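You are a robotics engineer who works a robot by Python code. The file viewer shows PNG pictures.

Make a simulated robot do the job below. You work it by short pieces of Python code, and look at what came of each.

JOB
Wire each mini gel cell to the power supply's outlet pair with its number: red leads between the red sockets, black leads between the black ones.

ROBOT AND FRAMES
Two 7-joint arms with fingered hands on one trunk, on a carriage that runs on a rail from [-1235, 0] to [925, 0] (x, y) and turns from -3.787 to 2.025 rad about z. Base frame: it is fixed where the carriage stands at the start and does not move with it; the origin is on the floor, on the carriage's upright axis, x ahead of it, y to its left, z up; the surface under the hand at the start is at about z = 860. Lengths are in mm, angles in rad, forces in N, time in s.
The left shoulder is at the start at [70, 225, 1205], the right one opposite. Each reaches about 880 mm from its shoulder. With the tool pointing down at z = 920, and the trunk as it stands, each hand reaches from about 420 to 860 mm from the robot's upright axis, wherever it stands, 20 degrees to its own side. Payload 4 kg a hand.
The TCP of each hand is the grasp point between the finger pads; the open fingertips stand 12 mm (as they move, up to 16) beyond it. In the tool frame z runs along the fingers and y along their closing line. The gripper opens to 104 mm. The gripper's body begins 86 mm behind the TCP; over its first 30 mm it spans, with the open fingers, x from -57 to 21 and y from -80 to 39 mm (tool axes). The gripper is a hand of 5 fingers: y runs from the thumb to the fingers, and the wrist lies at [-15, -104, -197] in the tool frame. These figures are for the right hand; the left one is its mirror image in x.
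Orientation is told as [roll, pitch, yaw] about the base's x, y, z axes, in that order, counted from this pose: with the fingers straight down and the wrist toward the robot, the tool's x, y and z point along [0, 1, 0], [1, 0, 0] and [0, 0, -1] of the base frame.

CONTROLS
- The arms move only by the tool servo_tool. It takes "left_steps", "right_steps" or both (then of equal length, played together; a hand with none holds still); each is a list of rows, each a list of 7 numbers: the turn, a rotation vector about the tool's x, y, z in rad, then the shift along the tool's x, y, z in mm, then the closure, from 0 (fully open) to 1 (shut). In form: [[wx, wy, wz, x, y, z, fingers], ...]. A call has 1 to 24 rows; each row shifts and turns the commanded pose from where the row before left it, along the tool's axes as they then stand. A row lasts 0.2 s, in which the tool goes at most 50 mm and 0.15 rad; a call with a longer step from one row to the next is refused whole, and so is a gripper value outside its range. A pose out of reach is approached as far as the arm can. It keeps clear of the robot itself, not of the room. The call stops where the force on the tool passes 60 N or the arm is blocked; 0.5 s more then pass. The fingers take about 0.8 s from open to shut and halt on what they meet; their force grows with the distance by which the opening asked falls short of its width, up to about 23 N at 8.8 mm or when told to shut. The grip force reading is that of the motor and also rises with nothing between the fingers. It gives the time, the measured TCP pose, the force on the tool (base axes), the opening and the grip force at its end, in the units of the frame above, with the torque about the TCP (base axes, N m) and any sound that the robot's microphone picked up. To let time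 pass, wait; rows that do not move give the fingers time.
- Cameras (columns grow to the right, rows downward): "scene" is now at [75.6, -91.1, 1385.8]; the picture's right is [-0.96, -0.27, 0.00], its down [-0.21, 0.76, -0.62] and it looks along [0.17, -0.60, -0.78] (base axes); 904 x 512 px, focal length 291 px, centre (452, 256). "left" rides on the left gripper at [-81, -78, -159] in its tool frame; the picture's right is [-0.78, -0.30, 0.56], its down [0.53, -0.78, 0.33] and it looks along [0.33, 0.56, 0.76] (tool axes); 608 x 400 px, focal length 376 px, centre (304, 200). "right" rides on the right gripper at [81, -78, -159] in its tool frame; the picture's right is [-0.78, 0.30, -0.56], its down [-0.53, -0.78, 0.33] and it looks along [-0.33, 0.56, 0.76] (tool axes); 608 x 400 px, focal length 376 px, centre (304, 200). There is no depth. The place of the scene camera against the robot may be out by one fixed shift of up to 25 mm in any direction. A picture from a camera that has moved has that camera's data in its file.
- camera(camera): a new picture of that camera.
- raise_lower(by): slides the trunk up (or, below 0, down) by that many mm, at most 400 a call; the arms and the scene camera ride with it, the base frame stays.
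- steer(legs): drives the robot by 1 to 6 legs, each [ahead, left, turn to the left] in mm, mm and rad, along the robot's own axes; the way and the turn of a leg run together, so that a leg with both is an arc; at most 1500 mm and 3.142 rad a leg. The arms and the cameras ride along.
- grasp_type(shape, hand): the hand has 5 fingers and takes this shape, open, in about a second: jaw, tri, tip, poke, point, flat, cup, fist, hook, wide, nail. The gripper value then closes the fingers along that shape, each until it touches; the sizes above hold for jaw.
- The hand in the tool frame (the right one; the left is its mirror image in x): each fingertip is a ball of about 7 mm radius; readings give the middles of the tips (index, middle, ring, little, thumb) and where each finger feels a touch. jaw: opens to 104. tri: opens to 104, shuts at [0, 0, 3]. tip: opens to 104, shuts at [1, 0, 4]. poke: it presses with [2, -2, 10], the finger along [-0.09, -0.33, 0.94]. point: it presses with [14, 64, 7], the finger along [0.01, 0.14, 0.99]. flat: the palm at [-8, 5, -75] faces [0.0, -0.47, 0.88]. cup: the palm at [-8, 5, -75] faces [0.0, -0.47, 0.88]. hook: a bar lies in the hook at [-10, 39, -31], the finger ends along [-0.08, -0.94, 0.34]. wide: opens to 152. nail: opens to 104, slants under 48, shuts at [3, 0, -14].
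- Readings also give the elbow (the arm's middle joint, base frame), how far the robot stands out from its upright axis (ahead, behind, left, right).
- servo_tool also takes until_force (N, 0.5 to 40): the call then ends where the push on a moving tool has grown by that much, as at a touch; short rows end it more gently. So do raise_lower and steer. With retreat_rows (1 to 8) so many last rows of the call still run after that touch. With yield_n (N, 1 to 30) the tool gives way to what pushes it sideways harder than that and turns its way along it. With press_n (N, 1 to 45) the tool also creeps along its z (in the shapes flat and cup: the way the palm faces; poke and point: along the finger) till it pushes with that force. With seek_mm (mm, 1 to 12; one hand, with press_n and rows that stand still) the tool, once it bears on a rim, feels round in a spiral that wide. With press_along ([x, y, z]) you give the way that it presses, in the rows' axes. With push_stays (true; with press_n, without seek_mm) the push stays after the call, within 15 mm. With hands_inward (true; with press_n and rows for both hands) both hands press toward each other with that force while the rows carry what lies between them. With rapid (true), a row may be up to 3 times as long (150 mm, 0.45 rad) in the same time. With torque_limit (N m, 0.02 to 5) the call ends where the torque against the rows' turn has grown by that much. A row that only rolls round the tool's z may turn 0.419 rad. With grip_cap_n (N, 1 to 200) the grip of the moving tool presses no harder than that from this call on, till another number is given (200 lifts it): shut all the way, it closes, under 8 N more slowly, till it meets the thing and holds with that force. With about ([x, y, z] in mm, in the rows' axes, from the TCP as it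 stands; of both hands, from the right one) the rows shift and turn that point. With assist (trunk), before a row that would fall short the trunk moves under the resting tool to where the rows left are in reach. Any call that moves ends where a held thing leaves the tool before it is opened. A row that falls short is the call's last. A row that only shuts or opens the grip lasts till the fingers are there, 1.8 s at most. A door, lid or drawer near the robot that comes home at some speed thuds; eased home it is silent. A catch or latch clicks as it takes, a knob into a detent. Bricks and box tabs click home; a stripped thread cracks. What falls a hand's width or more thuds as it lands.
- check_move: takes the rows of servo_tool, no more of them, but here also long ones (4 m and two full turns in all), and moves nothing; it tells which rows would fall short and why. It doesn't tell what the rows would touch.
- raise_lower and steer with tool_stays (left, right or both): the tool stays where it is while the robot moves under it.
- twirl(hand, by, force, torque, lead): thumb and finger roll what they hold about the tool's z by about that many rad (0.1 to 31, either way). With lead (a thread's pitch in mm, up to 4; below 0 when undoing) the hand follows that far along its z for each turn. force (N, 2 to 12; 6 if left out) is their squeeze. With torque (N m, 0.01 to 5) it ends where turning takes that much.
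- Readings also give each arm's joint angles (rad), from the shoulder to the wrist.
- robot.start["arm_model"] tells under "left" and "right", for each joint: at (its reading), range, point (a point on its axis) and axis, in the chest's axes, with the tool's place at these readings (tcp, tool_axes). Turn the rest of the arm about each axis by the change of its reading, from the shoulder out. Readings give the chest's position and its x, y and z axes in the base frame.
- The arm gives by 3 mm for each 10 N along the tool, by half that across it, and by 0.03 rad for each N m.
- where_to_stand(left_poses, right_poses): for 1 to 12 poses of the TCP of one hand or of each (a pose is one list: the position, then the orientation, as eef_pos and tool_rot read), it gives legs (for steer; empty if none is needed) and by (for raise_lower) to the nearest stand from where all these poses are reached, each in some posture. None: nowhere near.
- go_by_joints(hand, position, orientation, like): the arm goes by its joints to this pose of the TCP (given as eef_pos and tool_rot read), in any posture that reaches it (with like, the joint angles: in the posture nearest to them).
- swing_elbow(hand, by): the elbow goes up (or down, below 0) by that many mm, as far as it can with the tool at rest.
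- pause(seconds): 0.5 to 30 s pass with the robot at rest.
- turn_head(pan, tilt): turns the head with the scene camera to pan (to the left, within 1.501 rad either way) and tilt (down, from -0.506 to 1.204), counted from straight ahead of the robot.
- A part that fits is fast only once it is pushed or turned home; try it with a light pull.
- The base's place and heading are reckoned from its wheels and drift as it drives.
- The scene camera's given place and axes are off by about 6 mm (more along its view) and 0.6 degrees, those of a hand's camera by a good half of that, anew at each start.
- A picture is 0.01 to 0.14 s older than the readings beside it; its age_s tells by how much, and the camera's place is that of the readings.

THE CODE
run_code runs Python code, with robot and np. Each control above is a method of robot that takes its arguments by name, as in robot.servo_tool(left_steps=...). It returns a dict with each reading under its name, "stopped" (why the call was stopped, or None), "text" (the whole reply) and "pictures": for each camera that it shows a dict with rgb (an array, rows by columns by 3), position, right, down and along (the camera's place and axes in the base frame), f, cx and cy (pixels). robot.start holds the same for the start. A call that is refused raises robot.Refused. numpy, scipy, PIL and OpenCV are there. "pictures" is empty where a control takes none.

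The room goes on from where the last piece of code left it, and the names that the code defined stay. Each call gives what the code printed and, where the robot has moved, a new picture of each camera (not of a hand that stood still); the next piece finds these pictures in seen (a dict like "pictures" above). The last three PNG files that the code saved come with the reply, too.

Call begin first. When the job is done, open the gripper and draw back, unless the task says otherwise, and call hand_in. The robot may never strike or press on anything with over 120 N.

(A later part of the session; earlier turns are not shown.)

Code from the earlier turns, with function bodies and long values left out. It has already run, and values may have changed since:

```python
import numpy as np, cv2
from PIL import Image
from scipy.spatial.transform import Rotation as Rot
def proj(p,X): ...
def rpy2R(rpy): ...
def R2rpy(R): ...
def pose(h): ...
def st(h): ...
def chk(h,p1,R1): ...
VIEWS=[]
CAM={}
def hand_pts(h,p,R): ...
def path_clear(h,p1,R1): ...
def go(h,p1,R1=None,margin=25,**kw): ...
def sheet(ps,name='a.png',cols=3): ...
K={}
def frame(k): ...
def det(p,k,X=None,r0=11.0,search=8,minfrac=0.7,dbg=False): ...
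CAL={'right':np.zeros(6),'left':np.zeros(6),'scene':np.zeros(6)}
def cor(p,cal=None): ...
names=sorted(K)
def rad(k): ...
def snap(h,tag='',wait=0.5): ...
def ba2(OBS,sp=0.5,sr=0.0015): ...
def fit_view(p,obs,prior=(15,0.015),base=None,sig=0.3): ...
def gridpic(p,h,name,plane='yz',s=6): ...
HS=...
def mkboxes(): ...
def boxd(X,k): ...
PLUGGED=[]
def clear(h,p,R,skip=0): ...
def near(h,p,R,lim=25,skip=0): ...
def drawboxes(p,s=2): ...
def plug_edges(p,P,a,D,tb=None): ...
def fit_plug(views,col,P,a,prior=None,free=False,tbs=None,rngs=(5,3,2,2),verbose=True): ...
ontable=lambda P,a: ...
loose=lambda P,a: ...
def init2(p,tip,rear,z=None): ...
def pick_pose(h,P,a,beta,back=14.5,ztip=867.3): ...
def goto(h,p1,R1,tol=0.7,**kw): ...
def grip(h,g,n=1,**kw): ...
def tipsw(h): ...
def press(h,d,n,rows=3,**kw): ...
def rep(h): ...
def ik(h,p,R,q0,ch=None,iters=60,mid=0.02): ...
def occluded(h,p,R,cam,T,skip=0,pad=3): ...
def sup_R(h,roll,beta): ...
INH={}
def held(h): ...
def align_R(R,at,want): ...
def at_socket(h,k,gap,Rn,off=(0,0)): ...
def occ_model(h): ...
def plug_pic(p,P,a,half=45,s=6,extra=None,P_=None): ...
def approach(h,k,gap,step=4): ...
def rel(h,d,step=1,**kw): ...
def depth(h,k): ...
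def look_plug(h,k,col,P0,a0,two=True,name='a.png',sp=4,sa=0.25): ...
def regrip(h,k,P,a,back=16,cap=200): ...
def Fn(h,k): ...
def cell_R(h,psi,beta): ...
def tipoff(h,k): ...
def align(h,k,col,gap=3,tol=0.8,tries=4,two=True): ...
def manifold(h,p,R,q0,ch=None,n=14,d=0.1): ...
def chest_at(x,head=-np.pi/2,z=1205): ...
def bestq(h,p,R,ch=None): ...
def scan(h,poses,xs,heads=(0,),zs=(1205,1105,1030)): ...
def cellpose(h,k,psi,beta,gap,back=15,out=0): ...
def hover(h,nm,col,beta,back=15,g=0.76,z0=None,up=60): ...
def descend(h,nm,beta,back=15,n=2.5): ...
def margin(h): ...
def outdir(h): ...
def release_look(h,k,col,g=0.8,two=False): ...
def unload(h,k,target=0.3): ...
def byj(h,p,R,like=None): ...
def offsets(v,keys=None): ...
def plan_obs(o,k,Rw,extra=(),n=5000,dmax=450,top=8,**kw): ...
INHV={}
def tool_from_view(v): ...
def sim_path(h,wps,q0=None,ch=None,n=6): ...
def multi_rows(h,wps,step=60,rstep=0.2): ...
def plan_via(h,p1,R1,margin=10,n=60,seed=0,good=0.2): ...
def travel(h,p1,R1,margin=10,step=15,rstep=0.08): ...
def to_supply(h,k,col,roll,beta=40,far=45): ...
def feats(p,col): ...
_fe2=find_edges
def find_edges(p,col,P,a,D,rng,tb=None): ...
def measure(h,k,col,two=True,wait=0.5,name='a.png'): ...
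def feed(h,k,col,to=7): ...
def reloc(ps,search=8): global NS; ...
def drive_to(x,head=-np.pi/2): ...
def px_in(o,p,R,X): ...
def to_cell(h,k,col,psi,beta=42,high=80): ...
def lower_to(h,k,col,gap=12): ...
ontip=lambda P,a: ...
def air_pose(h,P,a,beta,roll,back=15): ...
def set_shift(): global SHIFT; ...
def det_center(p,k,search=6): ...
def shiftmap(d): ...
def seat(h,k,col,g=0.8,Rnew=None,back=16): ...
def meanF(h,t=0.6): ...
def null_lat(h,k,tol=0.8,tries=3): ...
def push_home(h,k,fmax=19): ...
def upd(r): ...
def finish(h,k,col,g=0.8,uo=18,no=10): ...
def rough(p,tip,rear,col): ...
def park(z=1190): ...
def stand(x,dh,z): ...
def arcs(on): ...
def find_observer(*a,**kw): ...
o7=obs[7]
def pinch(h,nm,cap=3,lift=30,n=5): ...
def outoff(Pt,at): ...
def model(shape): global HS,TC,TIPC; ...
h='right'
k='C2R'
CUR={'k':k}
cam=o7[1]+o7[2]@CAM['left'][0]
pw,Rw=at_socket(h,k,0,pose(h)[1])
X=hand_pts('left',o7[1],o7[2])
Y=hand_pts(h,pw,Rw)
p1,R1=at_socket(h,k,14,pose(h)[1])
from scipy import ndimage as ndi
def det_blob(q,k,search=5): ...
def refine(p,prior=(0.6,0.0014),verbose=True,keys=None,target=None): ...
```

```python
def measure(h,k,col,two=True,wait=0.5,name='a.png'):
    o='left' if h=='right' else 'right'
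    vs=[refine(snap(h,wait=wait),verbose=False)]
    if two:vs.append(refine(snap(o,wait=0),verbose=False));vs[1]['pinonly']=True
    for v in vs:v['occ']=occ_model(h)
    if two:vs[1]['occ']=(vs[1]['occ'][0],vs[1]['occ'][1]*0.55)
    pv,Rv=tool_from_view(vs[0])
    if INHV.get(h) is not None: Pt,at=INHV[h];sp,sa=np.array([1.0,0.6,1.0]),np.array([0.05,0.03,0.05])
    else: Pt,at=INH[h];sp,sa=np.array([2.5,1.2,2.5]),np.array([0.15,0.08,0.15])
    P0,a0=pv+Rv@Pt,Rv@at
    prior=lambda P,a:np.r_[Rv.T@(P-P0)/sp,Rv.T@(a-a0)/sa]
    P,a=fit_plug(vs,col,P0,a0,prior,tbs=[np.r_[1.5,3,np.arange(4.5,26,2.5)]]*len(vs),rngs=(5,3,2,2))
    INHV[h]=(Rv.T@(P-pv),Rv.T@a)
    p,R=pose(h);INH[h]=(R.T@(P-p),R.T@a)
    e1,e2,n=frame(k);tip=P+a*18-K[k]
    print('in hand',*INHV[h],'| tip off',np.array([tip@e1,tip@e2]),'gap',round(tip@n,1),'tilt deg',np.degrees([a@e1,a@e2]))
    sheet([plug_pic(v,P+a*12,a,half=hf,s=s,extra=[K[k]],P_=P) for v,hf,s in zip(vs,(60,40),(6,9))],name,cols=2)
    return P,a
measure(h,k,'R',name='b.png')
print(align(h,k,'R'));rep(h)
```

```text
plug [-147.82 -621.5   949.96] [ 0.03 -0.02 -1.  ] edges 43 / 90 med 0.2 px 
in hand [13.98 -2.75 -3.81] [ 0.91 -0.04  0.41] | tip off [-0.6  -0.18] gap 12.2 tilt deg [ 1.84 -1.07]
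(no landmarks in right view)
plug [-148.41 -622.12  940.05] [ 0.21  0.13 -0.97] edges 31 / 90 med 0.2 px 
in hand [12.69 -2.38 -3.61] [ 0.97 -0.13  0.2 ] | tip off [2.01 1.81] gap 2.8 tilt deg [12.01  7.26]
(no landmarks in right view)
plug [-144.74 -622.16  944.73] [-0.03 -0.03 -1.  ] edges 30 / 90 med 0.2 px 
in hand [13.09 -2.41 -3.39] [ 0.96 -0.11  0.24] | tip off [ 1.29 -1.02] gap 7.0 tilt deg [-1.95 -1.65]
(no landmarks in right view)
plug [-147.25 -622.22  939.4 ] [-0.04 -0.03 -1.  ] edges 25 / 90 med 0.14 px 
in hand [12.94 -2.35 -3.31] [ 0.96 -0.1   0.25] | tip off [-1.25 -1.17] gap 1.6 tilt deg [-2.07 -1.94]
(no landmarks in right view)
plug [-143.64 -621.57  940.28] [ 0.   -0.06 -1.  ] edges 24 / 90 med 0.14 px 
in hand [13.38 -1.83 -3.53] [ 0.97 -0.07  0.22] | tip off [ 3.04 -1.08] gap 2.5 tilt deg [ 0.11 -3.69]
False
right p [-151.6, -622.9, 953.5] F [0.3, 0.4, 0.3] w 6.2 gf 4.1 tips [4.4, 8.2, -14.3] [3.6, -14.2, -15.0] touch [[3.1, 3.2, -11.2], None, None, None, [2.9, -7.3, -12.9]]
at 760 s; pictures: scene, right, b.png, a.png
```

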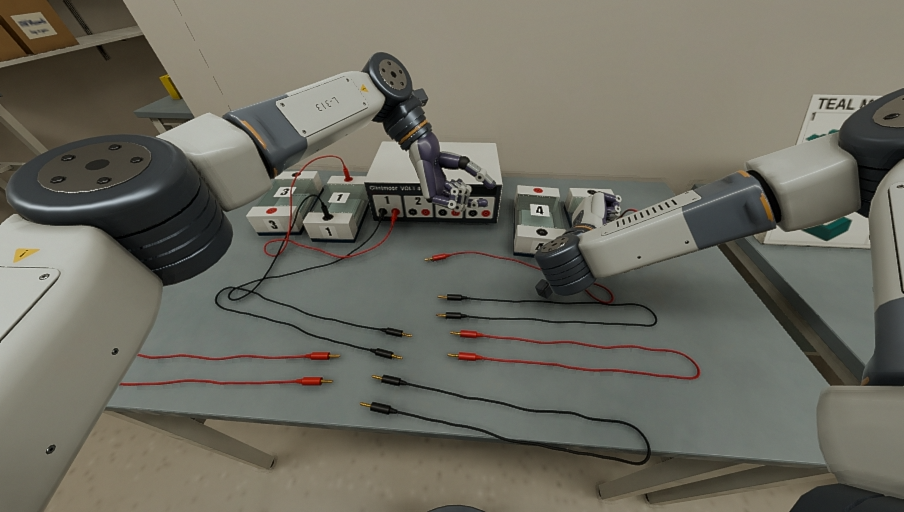

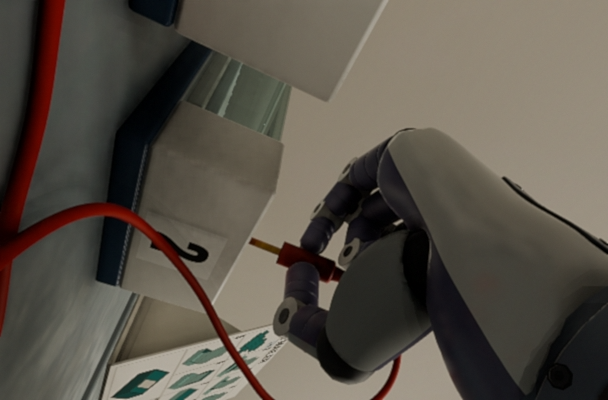

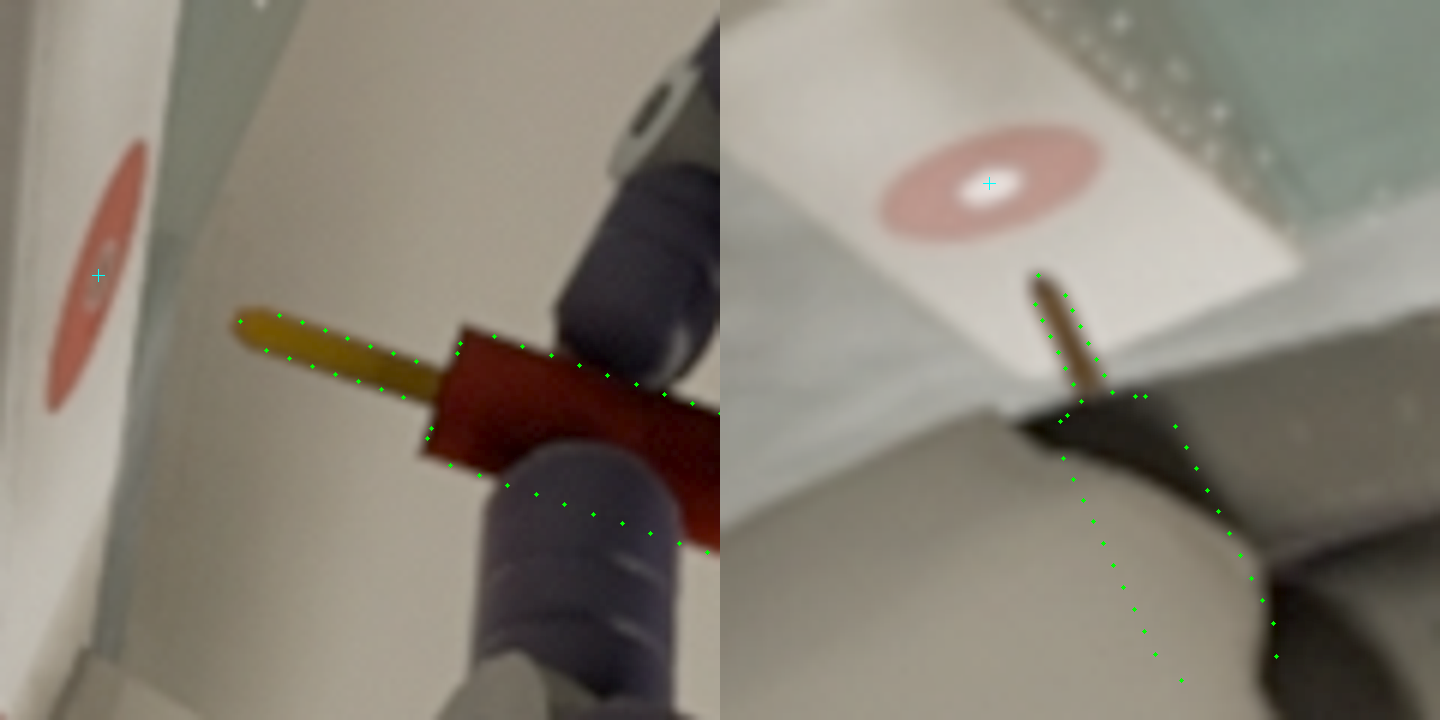

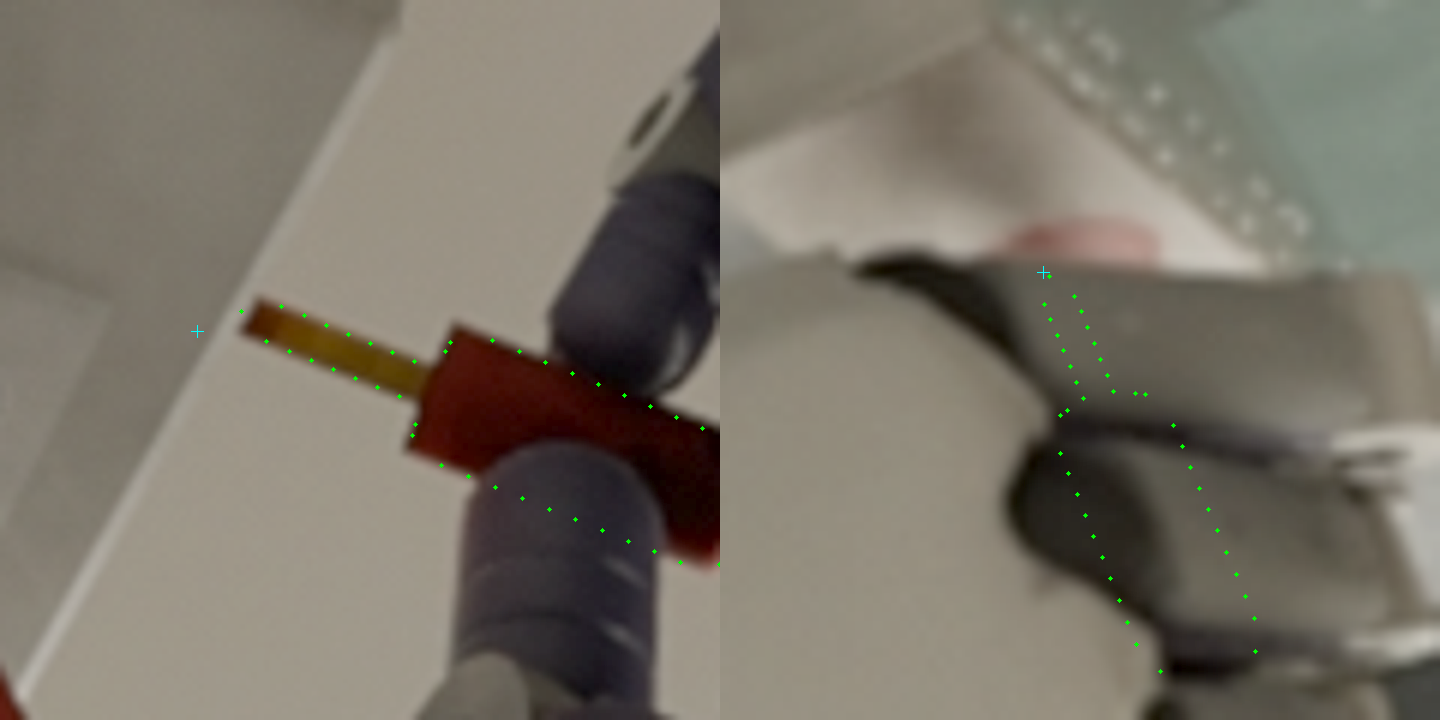

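```python
print(near(h,*pose(h),lim=40))
rel(h,[0,0,15],step=4);rep(h)
vs=[v for v in VIEWS[-14:] if v['h']=='right']
for v in vs:print(v['id'],v['S']['right_eef_pos'],v['S']['right_tool_rot'],v['S']['right_wrist_force'],v['S']['right_fingertips'][0],v['S']['right_fingertips'][4])
sheet([np.array(Image.fromarray(v['rgb']).resize((608,400))) for v in vs[-6:]],'a.png',cols=3)
sheet([np.array(Image.fromarray(v['rgb'][200:320,220:380]).resize((640,480),Image.BICUBIC)) for v in vs[-6:]],'b.png',cols=3)
```

```text
{'c2': (25, 1), 'c4': (30, 6), 'table': (7, 30)}
right p [-151.0, -622.5, 967.0] F [-0.3, 0.1, 0.0] w 6.2 gf 3.4 tips [4.4, 8.2, -14.3] [3.6, -14.2, -15.0] touch [[3.0, 3.2, -11.4], None, None, None, [2.6, -6.3, -12.9]]
145 [200.4, -573.8, 859.7] [0.527, -0.006, -1.001] [0.2, -0.2, -0.1] [4.0, 9.2, -13.2] [4.1, -13.8, -15.6]
146 [-158.8, -626.2, 983.3] [-1.047, 0.006, -1.315] [0.6, -0.9, -0.4] [4.0, 9.2, -13.2] [4.1, -13.8, -15.6]
147 [-157.1, -626.3, 961.5] [-1.121, -0.064, -1.314] [-0.1, 0.3, -0.3] [3.5, 8.1, -12.9] [4.1, -13.8, -15.6]
149 [-157.2, -626.3, 961.7] [-1.121, -0.064, -1.314] [-0.2, 0.7, 0.0] [3.5, 8.1, -12.9] [4.1, -13.8, -15.6]
151 [-156.0, -626.8, 951.6] [-1.131, -0.063, -1.315] [0.4, -0.6, 0.3] [3.5, 8.1, -12.9] [4.1, -13.8, -15.6]
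153 [-151.5, -624.9, 957.3] [-1.367, -0.128, -1.284] [0.6, 0.1, 0.5] [3.5, 8.1, -12.9] [4.1, -13.8, -15.6]
155 [-153.5, -624.0, 952.5] [-1.366, -0.128, -1.285] [0.7, -0.8, -0.5] [3.5, 8.1, -12.9] [4.1, -13.8, -15.6]
157 [-151.6, -622.9, 953.5] [-1.368, -0.128, -1.284] [0.3, 0.4, 0.3] [4.4, 8.2, -14.3] [3.6, -14.2, -15.0]
at 761 s; pictures: scene, right, a.png, b.png
```

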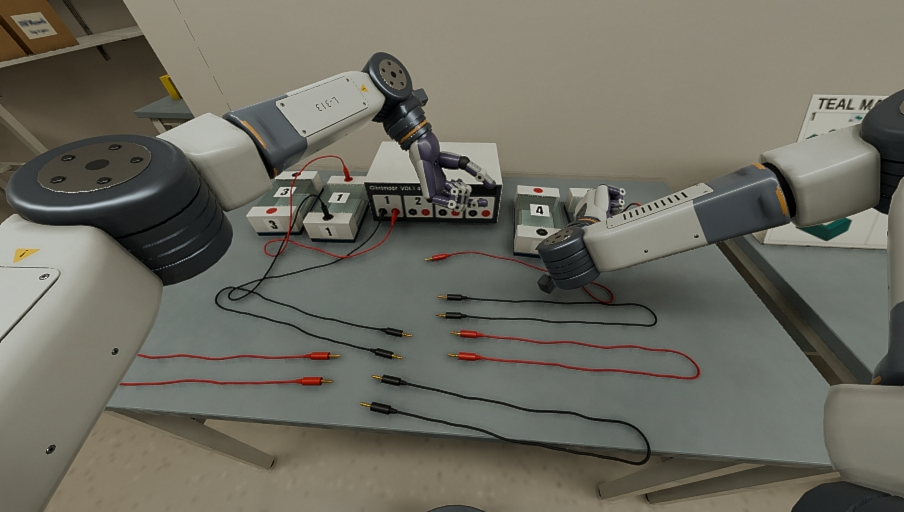

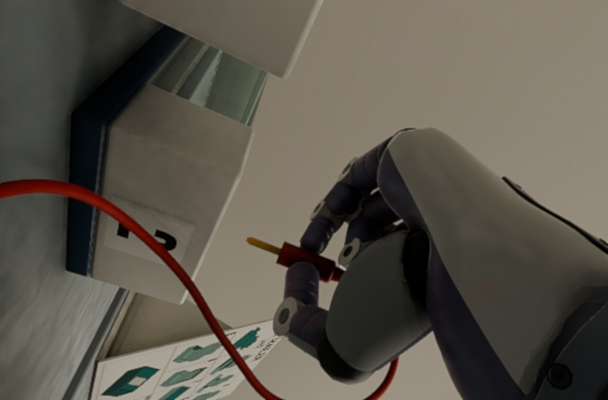

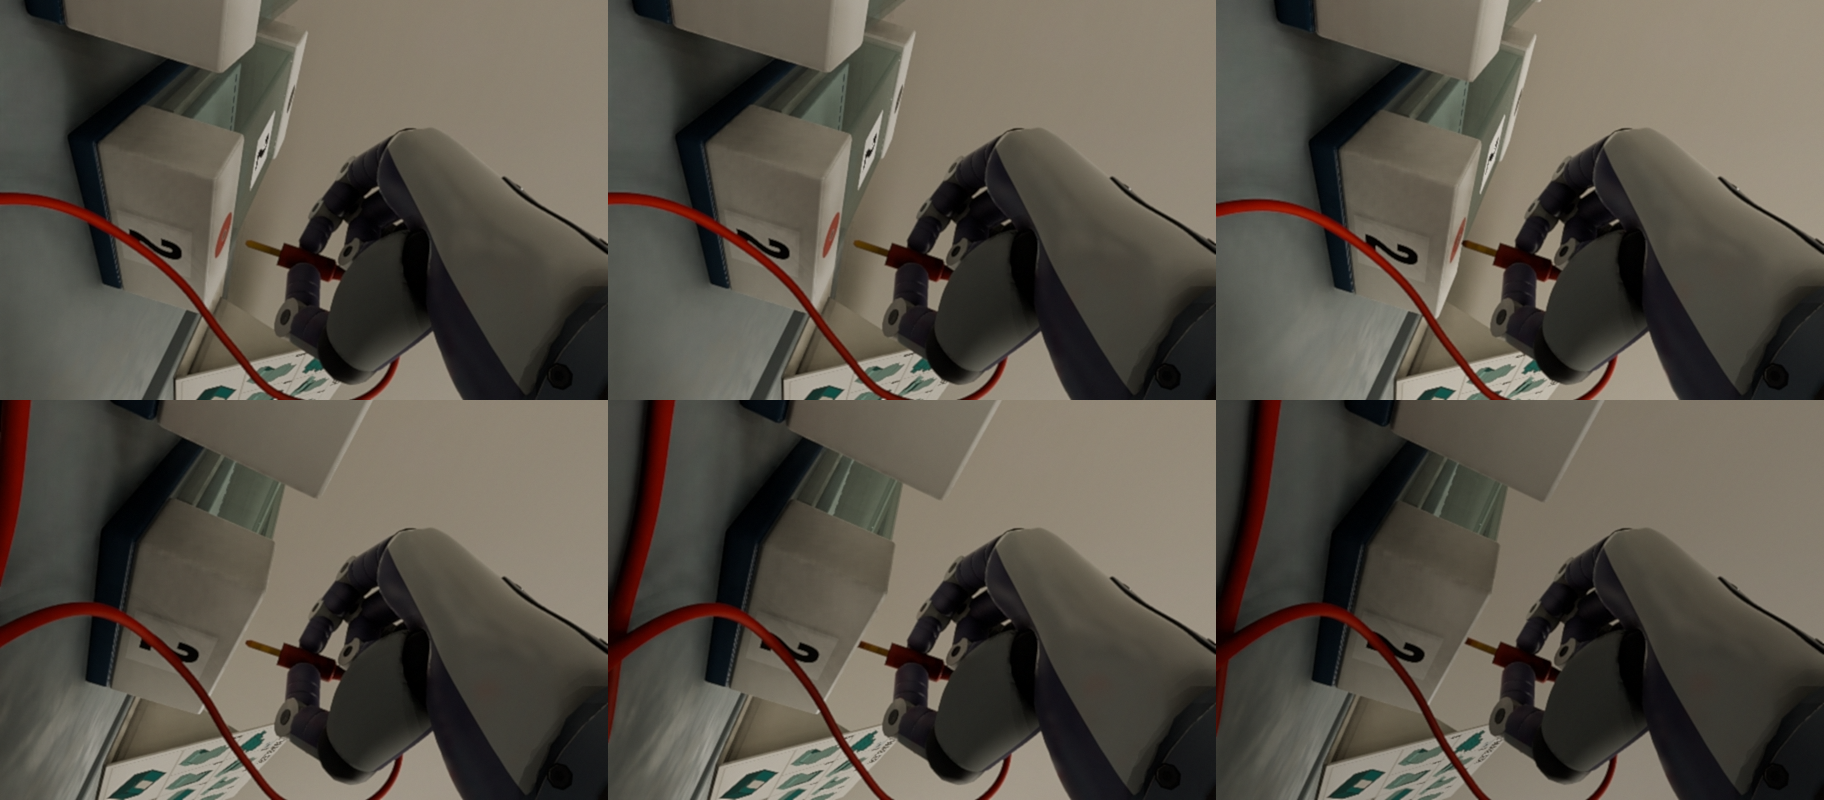

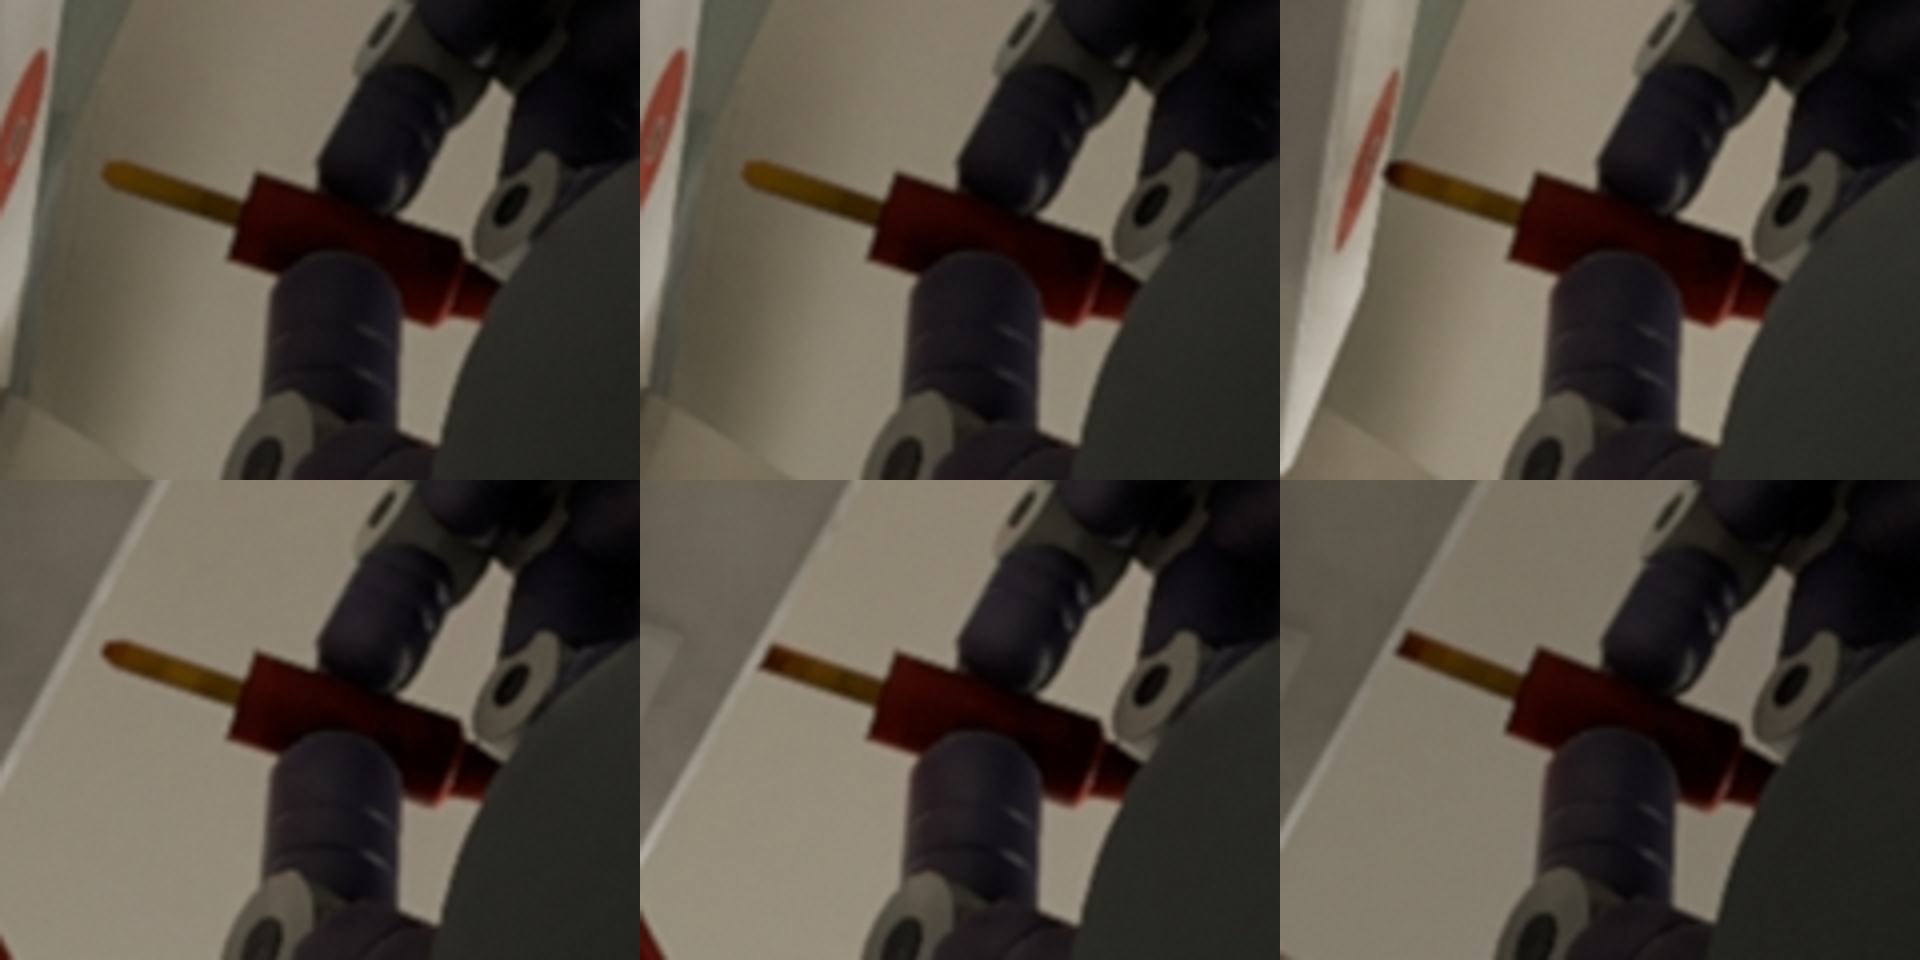

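```python
Rg=rpy2R([-1.09,-0.064,-1.314])
go(h,[-157,-626.3,968],Rg,margin=5,step=3,rstep=0.04)
go(h,[-157,-626.3,963],Rg,margin=5,step=3,rstep=0.04)
INHV[h]=None;INH[h]=(np.array([13.98,-2.4,-3.8]),np.array([.9,-.03,.43]))
measure(h,k,'R');rep(h)
```

```text
plug [-147.2  -620.73  951.36] [ 0.09 -0.04 -0.99] edges 32 / 90 med 0.22 px 
in hand [14.05 -1.97 -3.38] [0.92 0.   0.39] | tip off [1.13 0.24] gap 13.7 tilt deg [ 5.37 -2.18]
right p [-155.1, -625.9, 962.6] F [-0.2, -0.1, 0.3] w 6.1 gf 4.1 tips [4.4, 8.2, -14.3] [3.1, -13.1, -14.5] touch [[1.7, 3.1, -12.2], None, None, None, [3.3, -6.9, -13.6]]
at 765 s; pictures: scene, right, a.png
```

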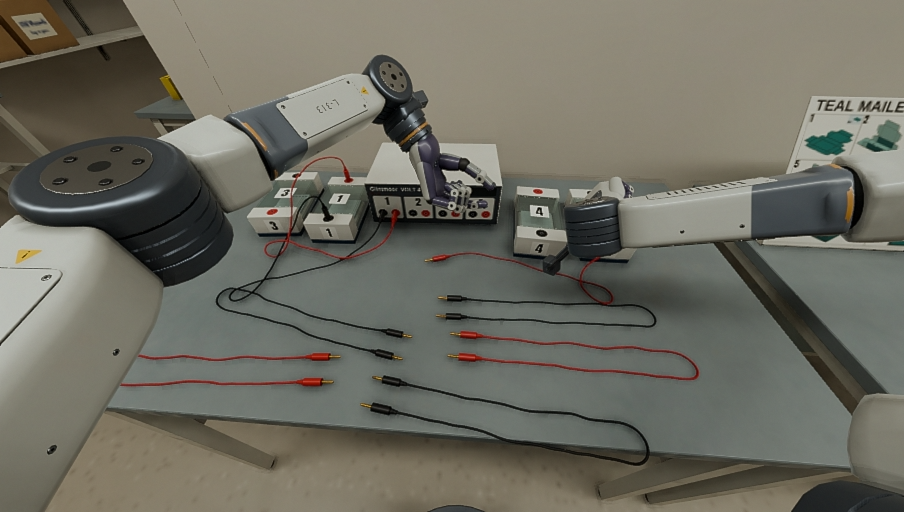

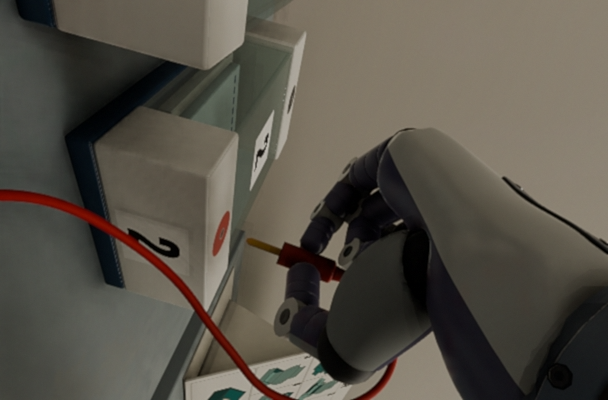

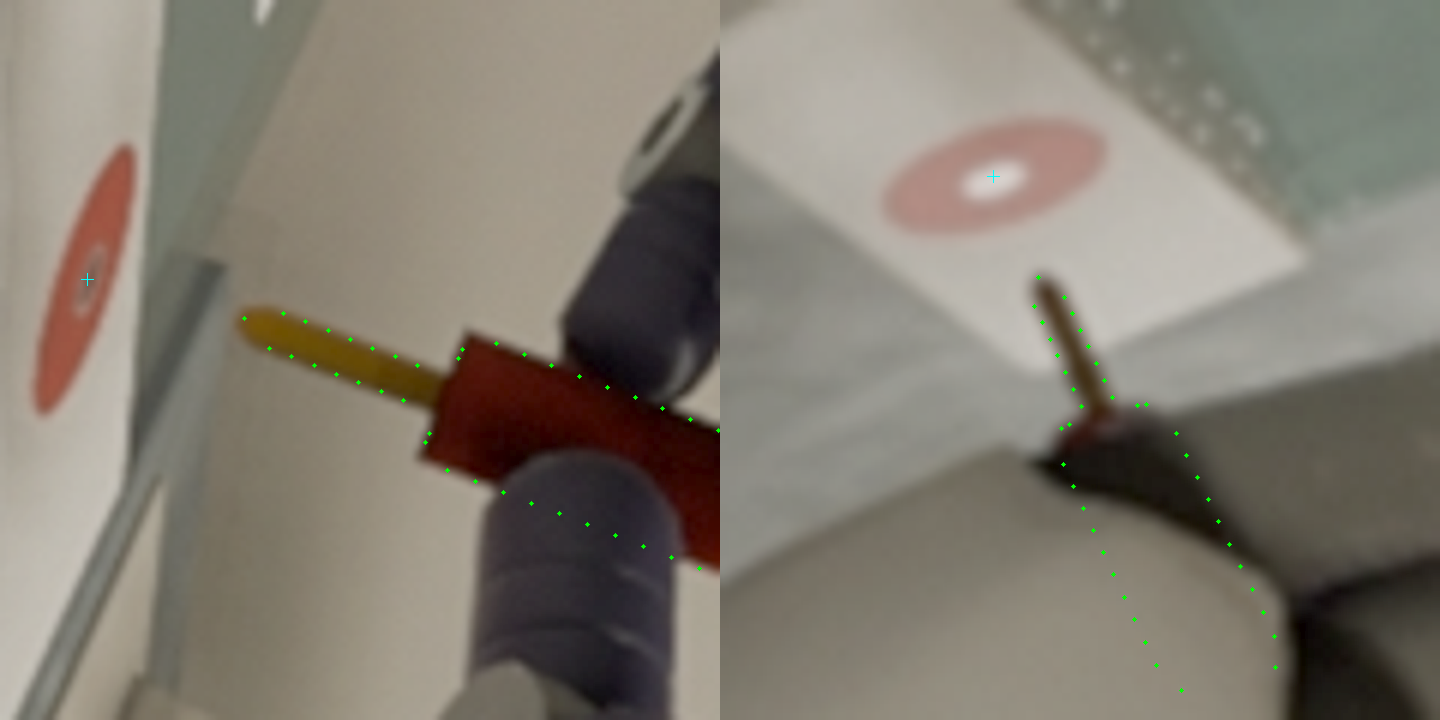

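```python
def measure(h,k,col,two=True,wait=0.5,name='a.png',lock=False):
    o='left' if h=='right' else 'right'
    vs=[refine(snap(h,wait=wait),verbose=False)]
    if two:vs.append(refine(snap(o,wait=0),verbose=False));vs[1]['pinonly']=True
    for v in vs:v['occ']=occ_model(h)
    if two:vs[1]['occ']=(vs[1]['occ'][0],vs[1]['occ'][1]*0.7)
    pv,Rv=tool_from_view(vs[0])
    if INHV.get(h) is not None: Pt,at=INHV[h];sp,sa=np.array([1.0,0.6,1.0]),np.array([0.02,0.02,0.02])*(0.25 if lock else 1)
    else: Pt,at=INH[h];sp,sa=np.array([2.0,1.2,2.0]),np.array([0.03,0.04,0.03])
    P0,a0=pv+Rv@Pt,Rv@at
    prior=lambda P,a:np.r_[Rv.T@(P-P0)/sp,Rv.T@(a-a0)/sa]
    P,a=fit_plug(vs,col,P0,a0,prior,tbs=[np.r_[1.5,3,np.arange(4.5,26,2.5)]]*len(vs),rngs=(5,3,2,2))
    INHV[h]=(Rv.T@(P-pv),Rv.T@a)
    p,R=pose(h);INH[h]=(R.T@(P-p),R.T@a)
    e1,e2,n=frame(k);tip=P+a*18-K[k]
    print('in hand',*INHV[h],'| tip off',np.array([tip@e1,tip@e2]),'gap',round(tip@n,1),'tilt deg',np.degrees([a@e1,a@e2]))
    sheet([plug_pic(v,P+a*12,a,half=hf,s=s,extra=[K[k]],P_=P) for v,hf,s in zip(vs,(60,40),(6,9))],name,cols=2)
    return P,a
p,R=pose(h);p1,R1=at_socket(h,k,11,R)
rv=Rot.from_matrix(R1@R.T).as_rotvec()*0.7;R1=Rot.from_rotvec(rv).as_matrix()@R
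p1=K[k]+[0,0,11]-R1@(INH[h][0]+18*INH[h][1])
go(h,p1,R1,margin=5,step=2,rstep=0.03)
measure(h,k,'R',lock=True,name='b.png')
off,g,tilt=tipoff(h,k);rel(h,[-off[0],-off[1],-(g-6)],step=2)
measure(h,k,'R',lock=True);rep(h);print(near(h,*pose(h),lim=40))
```

```text
plug [-147.72 -621.72  949.2 ] [ 0.02 -0.01 -1.  ] edges 33 / 90 med 0.17 px 
in hand [13.92 -1.97 -3.37] [0.92 0.   0.39] | tip off [-0.64 -0.27] gap 11.4 tilt deg [ 1.4  -0.68]
plug [-147.94 -624.    944.34] [ 0.03 -0.01 -1.  ] edges 29 / 90 med 0.18 px 
in hand [13.69 -1.79 -3.09] [0.92 0.   0.39] | tip off [-0.84 -2.56] gap 6.5 tilt deg [ 1.46 -0.68]
right p [-154.5, -627.9, 956.4] F [0.0, 0.3, 0.0] w 6.1 gf 4.3 tips [4.4, 8.2, -14.3] [3.1, -13.1, -14.5] touch [[2.3, 2.6, -12.1], None, None, None, [2.8, -6.6, -13.1]]
{'c2': (32, 1)}
at 768 s; pictures: scene, right, b.png, a.png
```

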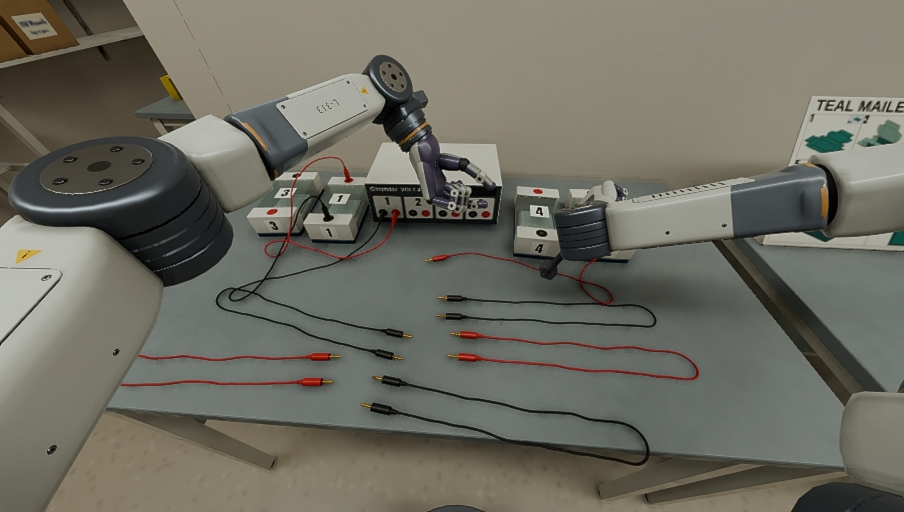

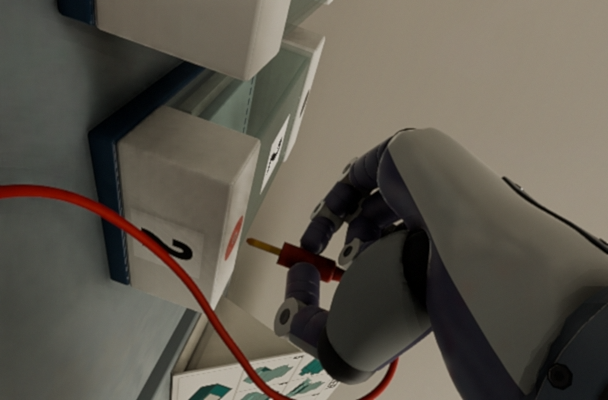

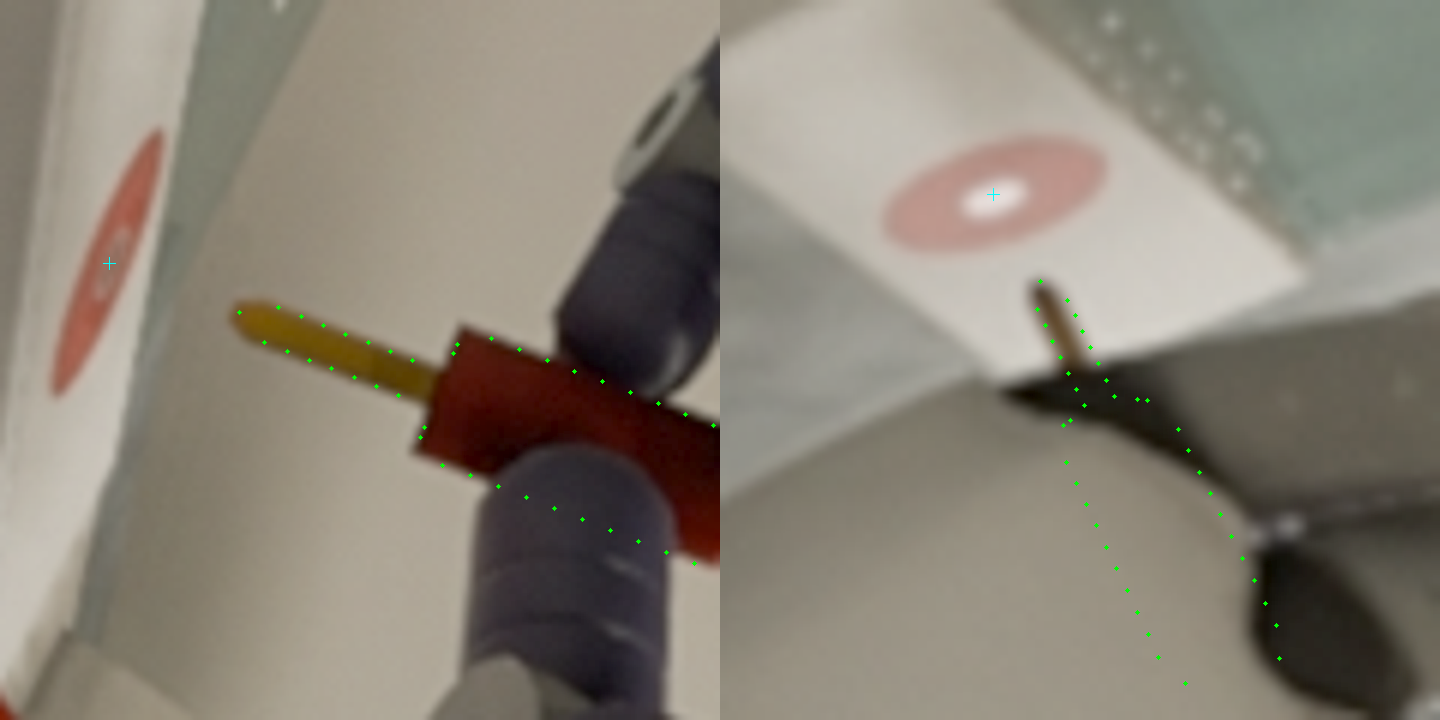

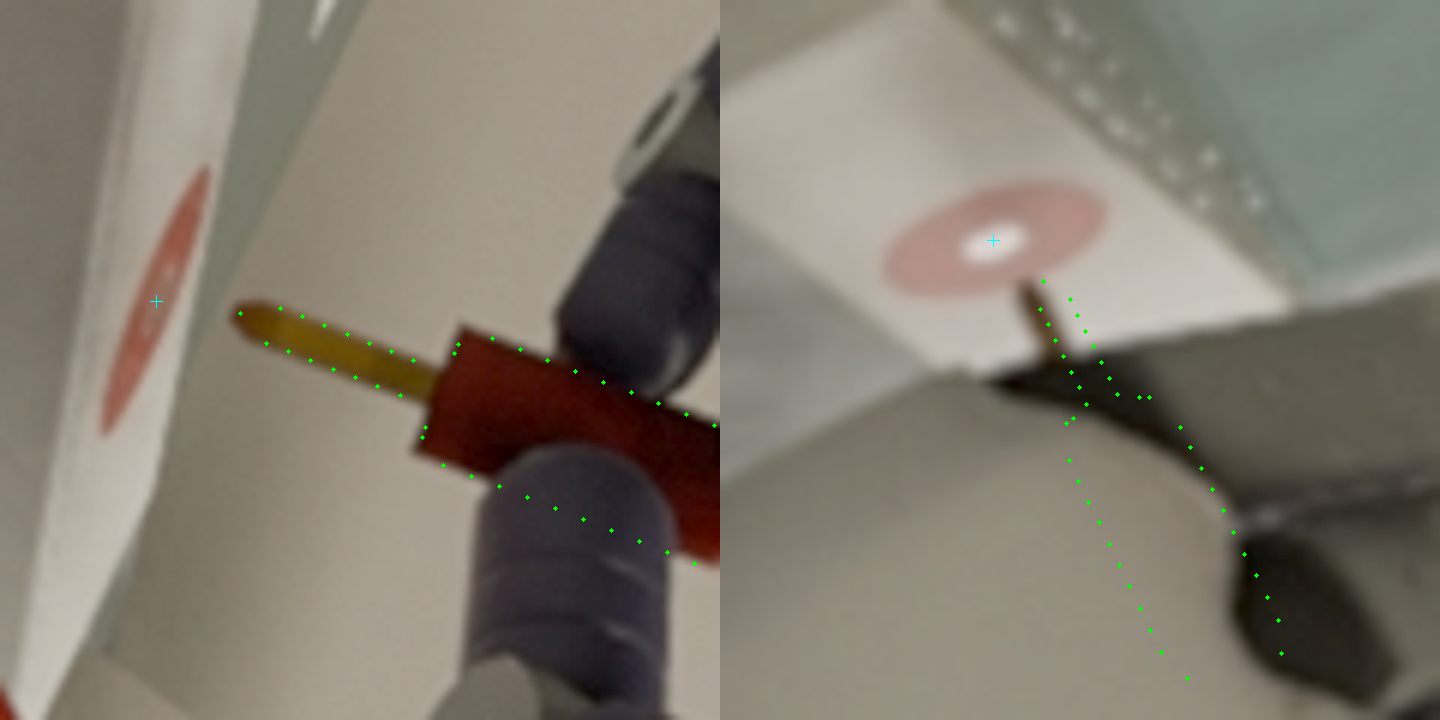

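```python
def find_edges(p,col,P,a,D,rng,tb=None):
    T,d,W=_fe2(p,col,P,a,D,rng,tb)
    if p.get('pinonly'):
        ty,X,_=plug_edges(p,P,a,D,tb);W[ty==1]=0
        W[(X-P)@a<p.get('tmin',0)]=0
    return T,d,W
def measure(h,k,col,two=True,wait=0.5,name='a.png',lock=False,tmin=8):
    o='left' if h=='right' else 'right'
    vs=[refine(snap(h,wait=wait),verbose=False)]
    if two:vs.append(refine(snap(o,wait=0),verbose=False));vs[1]['pinonly']=True;vs[1]['tmin']=tmin
    vs[0]['occ']=occ_model(h)
    if two:vs[1]['occ']=(vs[0]['occ'][0],vs[0]['occ'][1]*0.01)
    pv,Rv=tool_from_view(vs[0])
    if INHV.get(h) is not None: Pt,at=INHV[h];sp,sa=np.array([1.0,0.6,1.0]),np.array([0.02,0.02,0.02])*(0.25 if lock else 1)
    else: Pt,at=INH[h];sp,sa=np.array([2.0,1.2,2.0]),np.array([0.03,0.04,0.03])
    if two:sp=sp*1.5
    P0,a0=pv+Rv@Pt,Rv@at
    prior=lambda P,a:np.r_[Rv.T@(P-P0)/sp,Rv.T@(a-a0)/sa]
    P,a=fit_plug(vs,col,P0,a0,prior,tbs=[np.r_[1.5,3,np.arange(4.5,26,2.5)]]*len(vs),rngs=(5,3,2,2))
    INHV[h]=(Rv.T@(P-pv),Rv.T@a)
    p,R=pose(h);INH[h]=(R.T@(P-p),R.T@a)
    e1,e2,n=frame(k);tip=P+a*18-K[k]
    print('in hand',*INHV[h],'| tip off',np.array([tip@e1,tip@e2]),'gap',round(tip@n,1),'tilt deg',np.degrees([a@e1,a@e2]))
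    sheet([plug_pic(v,P+a*12,a,half=hf,s=s,extra=[K[k]],P_=P) for v,hf,s in zip(vs,(60,40),(6,9))],name,cols=2)
    return P,a
measure(h,k,'R',lock=True,tmin=10,name='b.png')
off,g,tilt=tipoff(h,k);rel(h,[-off[0],-off[1],-(g-4.5)],step=1)
measure(h,k,'R',lock=True,tmin=10);rep(h)
```

```text
plug [-147.54 -623.49  944.29] [ 0.03 -0.01 -1.  ] edges 28 / 90 med 0.2 px 
in hand [13.99 -2.09 -3.59] [0.92 0.   0.39] | tip off [-0.42 -2.05] gap 6.5 tilt deg [ 1.49 -0.69]
plug [-147.38 -620.8   942.42] [ 0.03 -0.01 -1.  ] edges 33 / 90 med 0.19 px 
in hand [13.47 -1.52 -2.56] [0.92 0.   0.39] | tip off [-0.29  0.64] gap 4.6 tilt deg [ 1.44 -0.68]
right p [-154.6, -626.1, 954.9] F [0.3, 0.9, -0.3] w 6.1 gf 3.7 tips [4.4, 8.2, -14.3] [3.1, -13.1, -14.5] touch [[1.0, 3.1, -11.0], None, None, None, [3.2, -7.0, -13.5]]
at 769 s; pictures: scene, b.png, a.png
```

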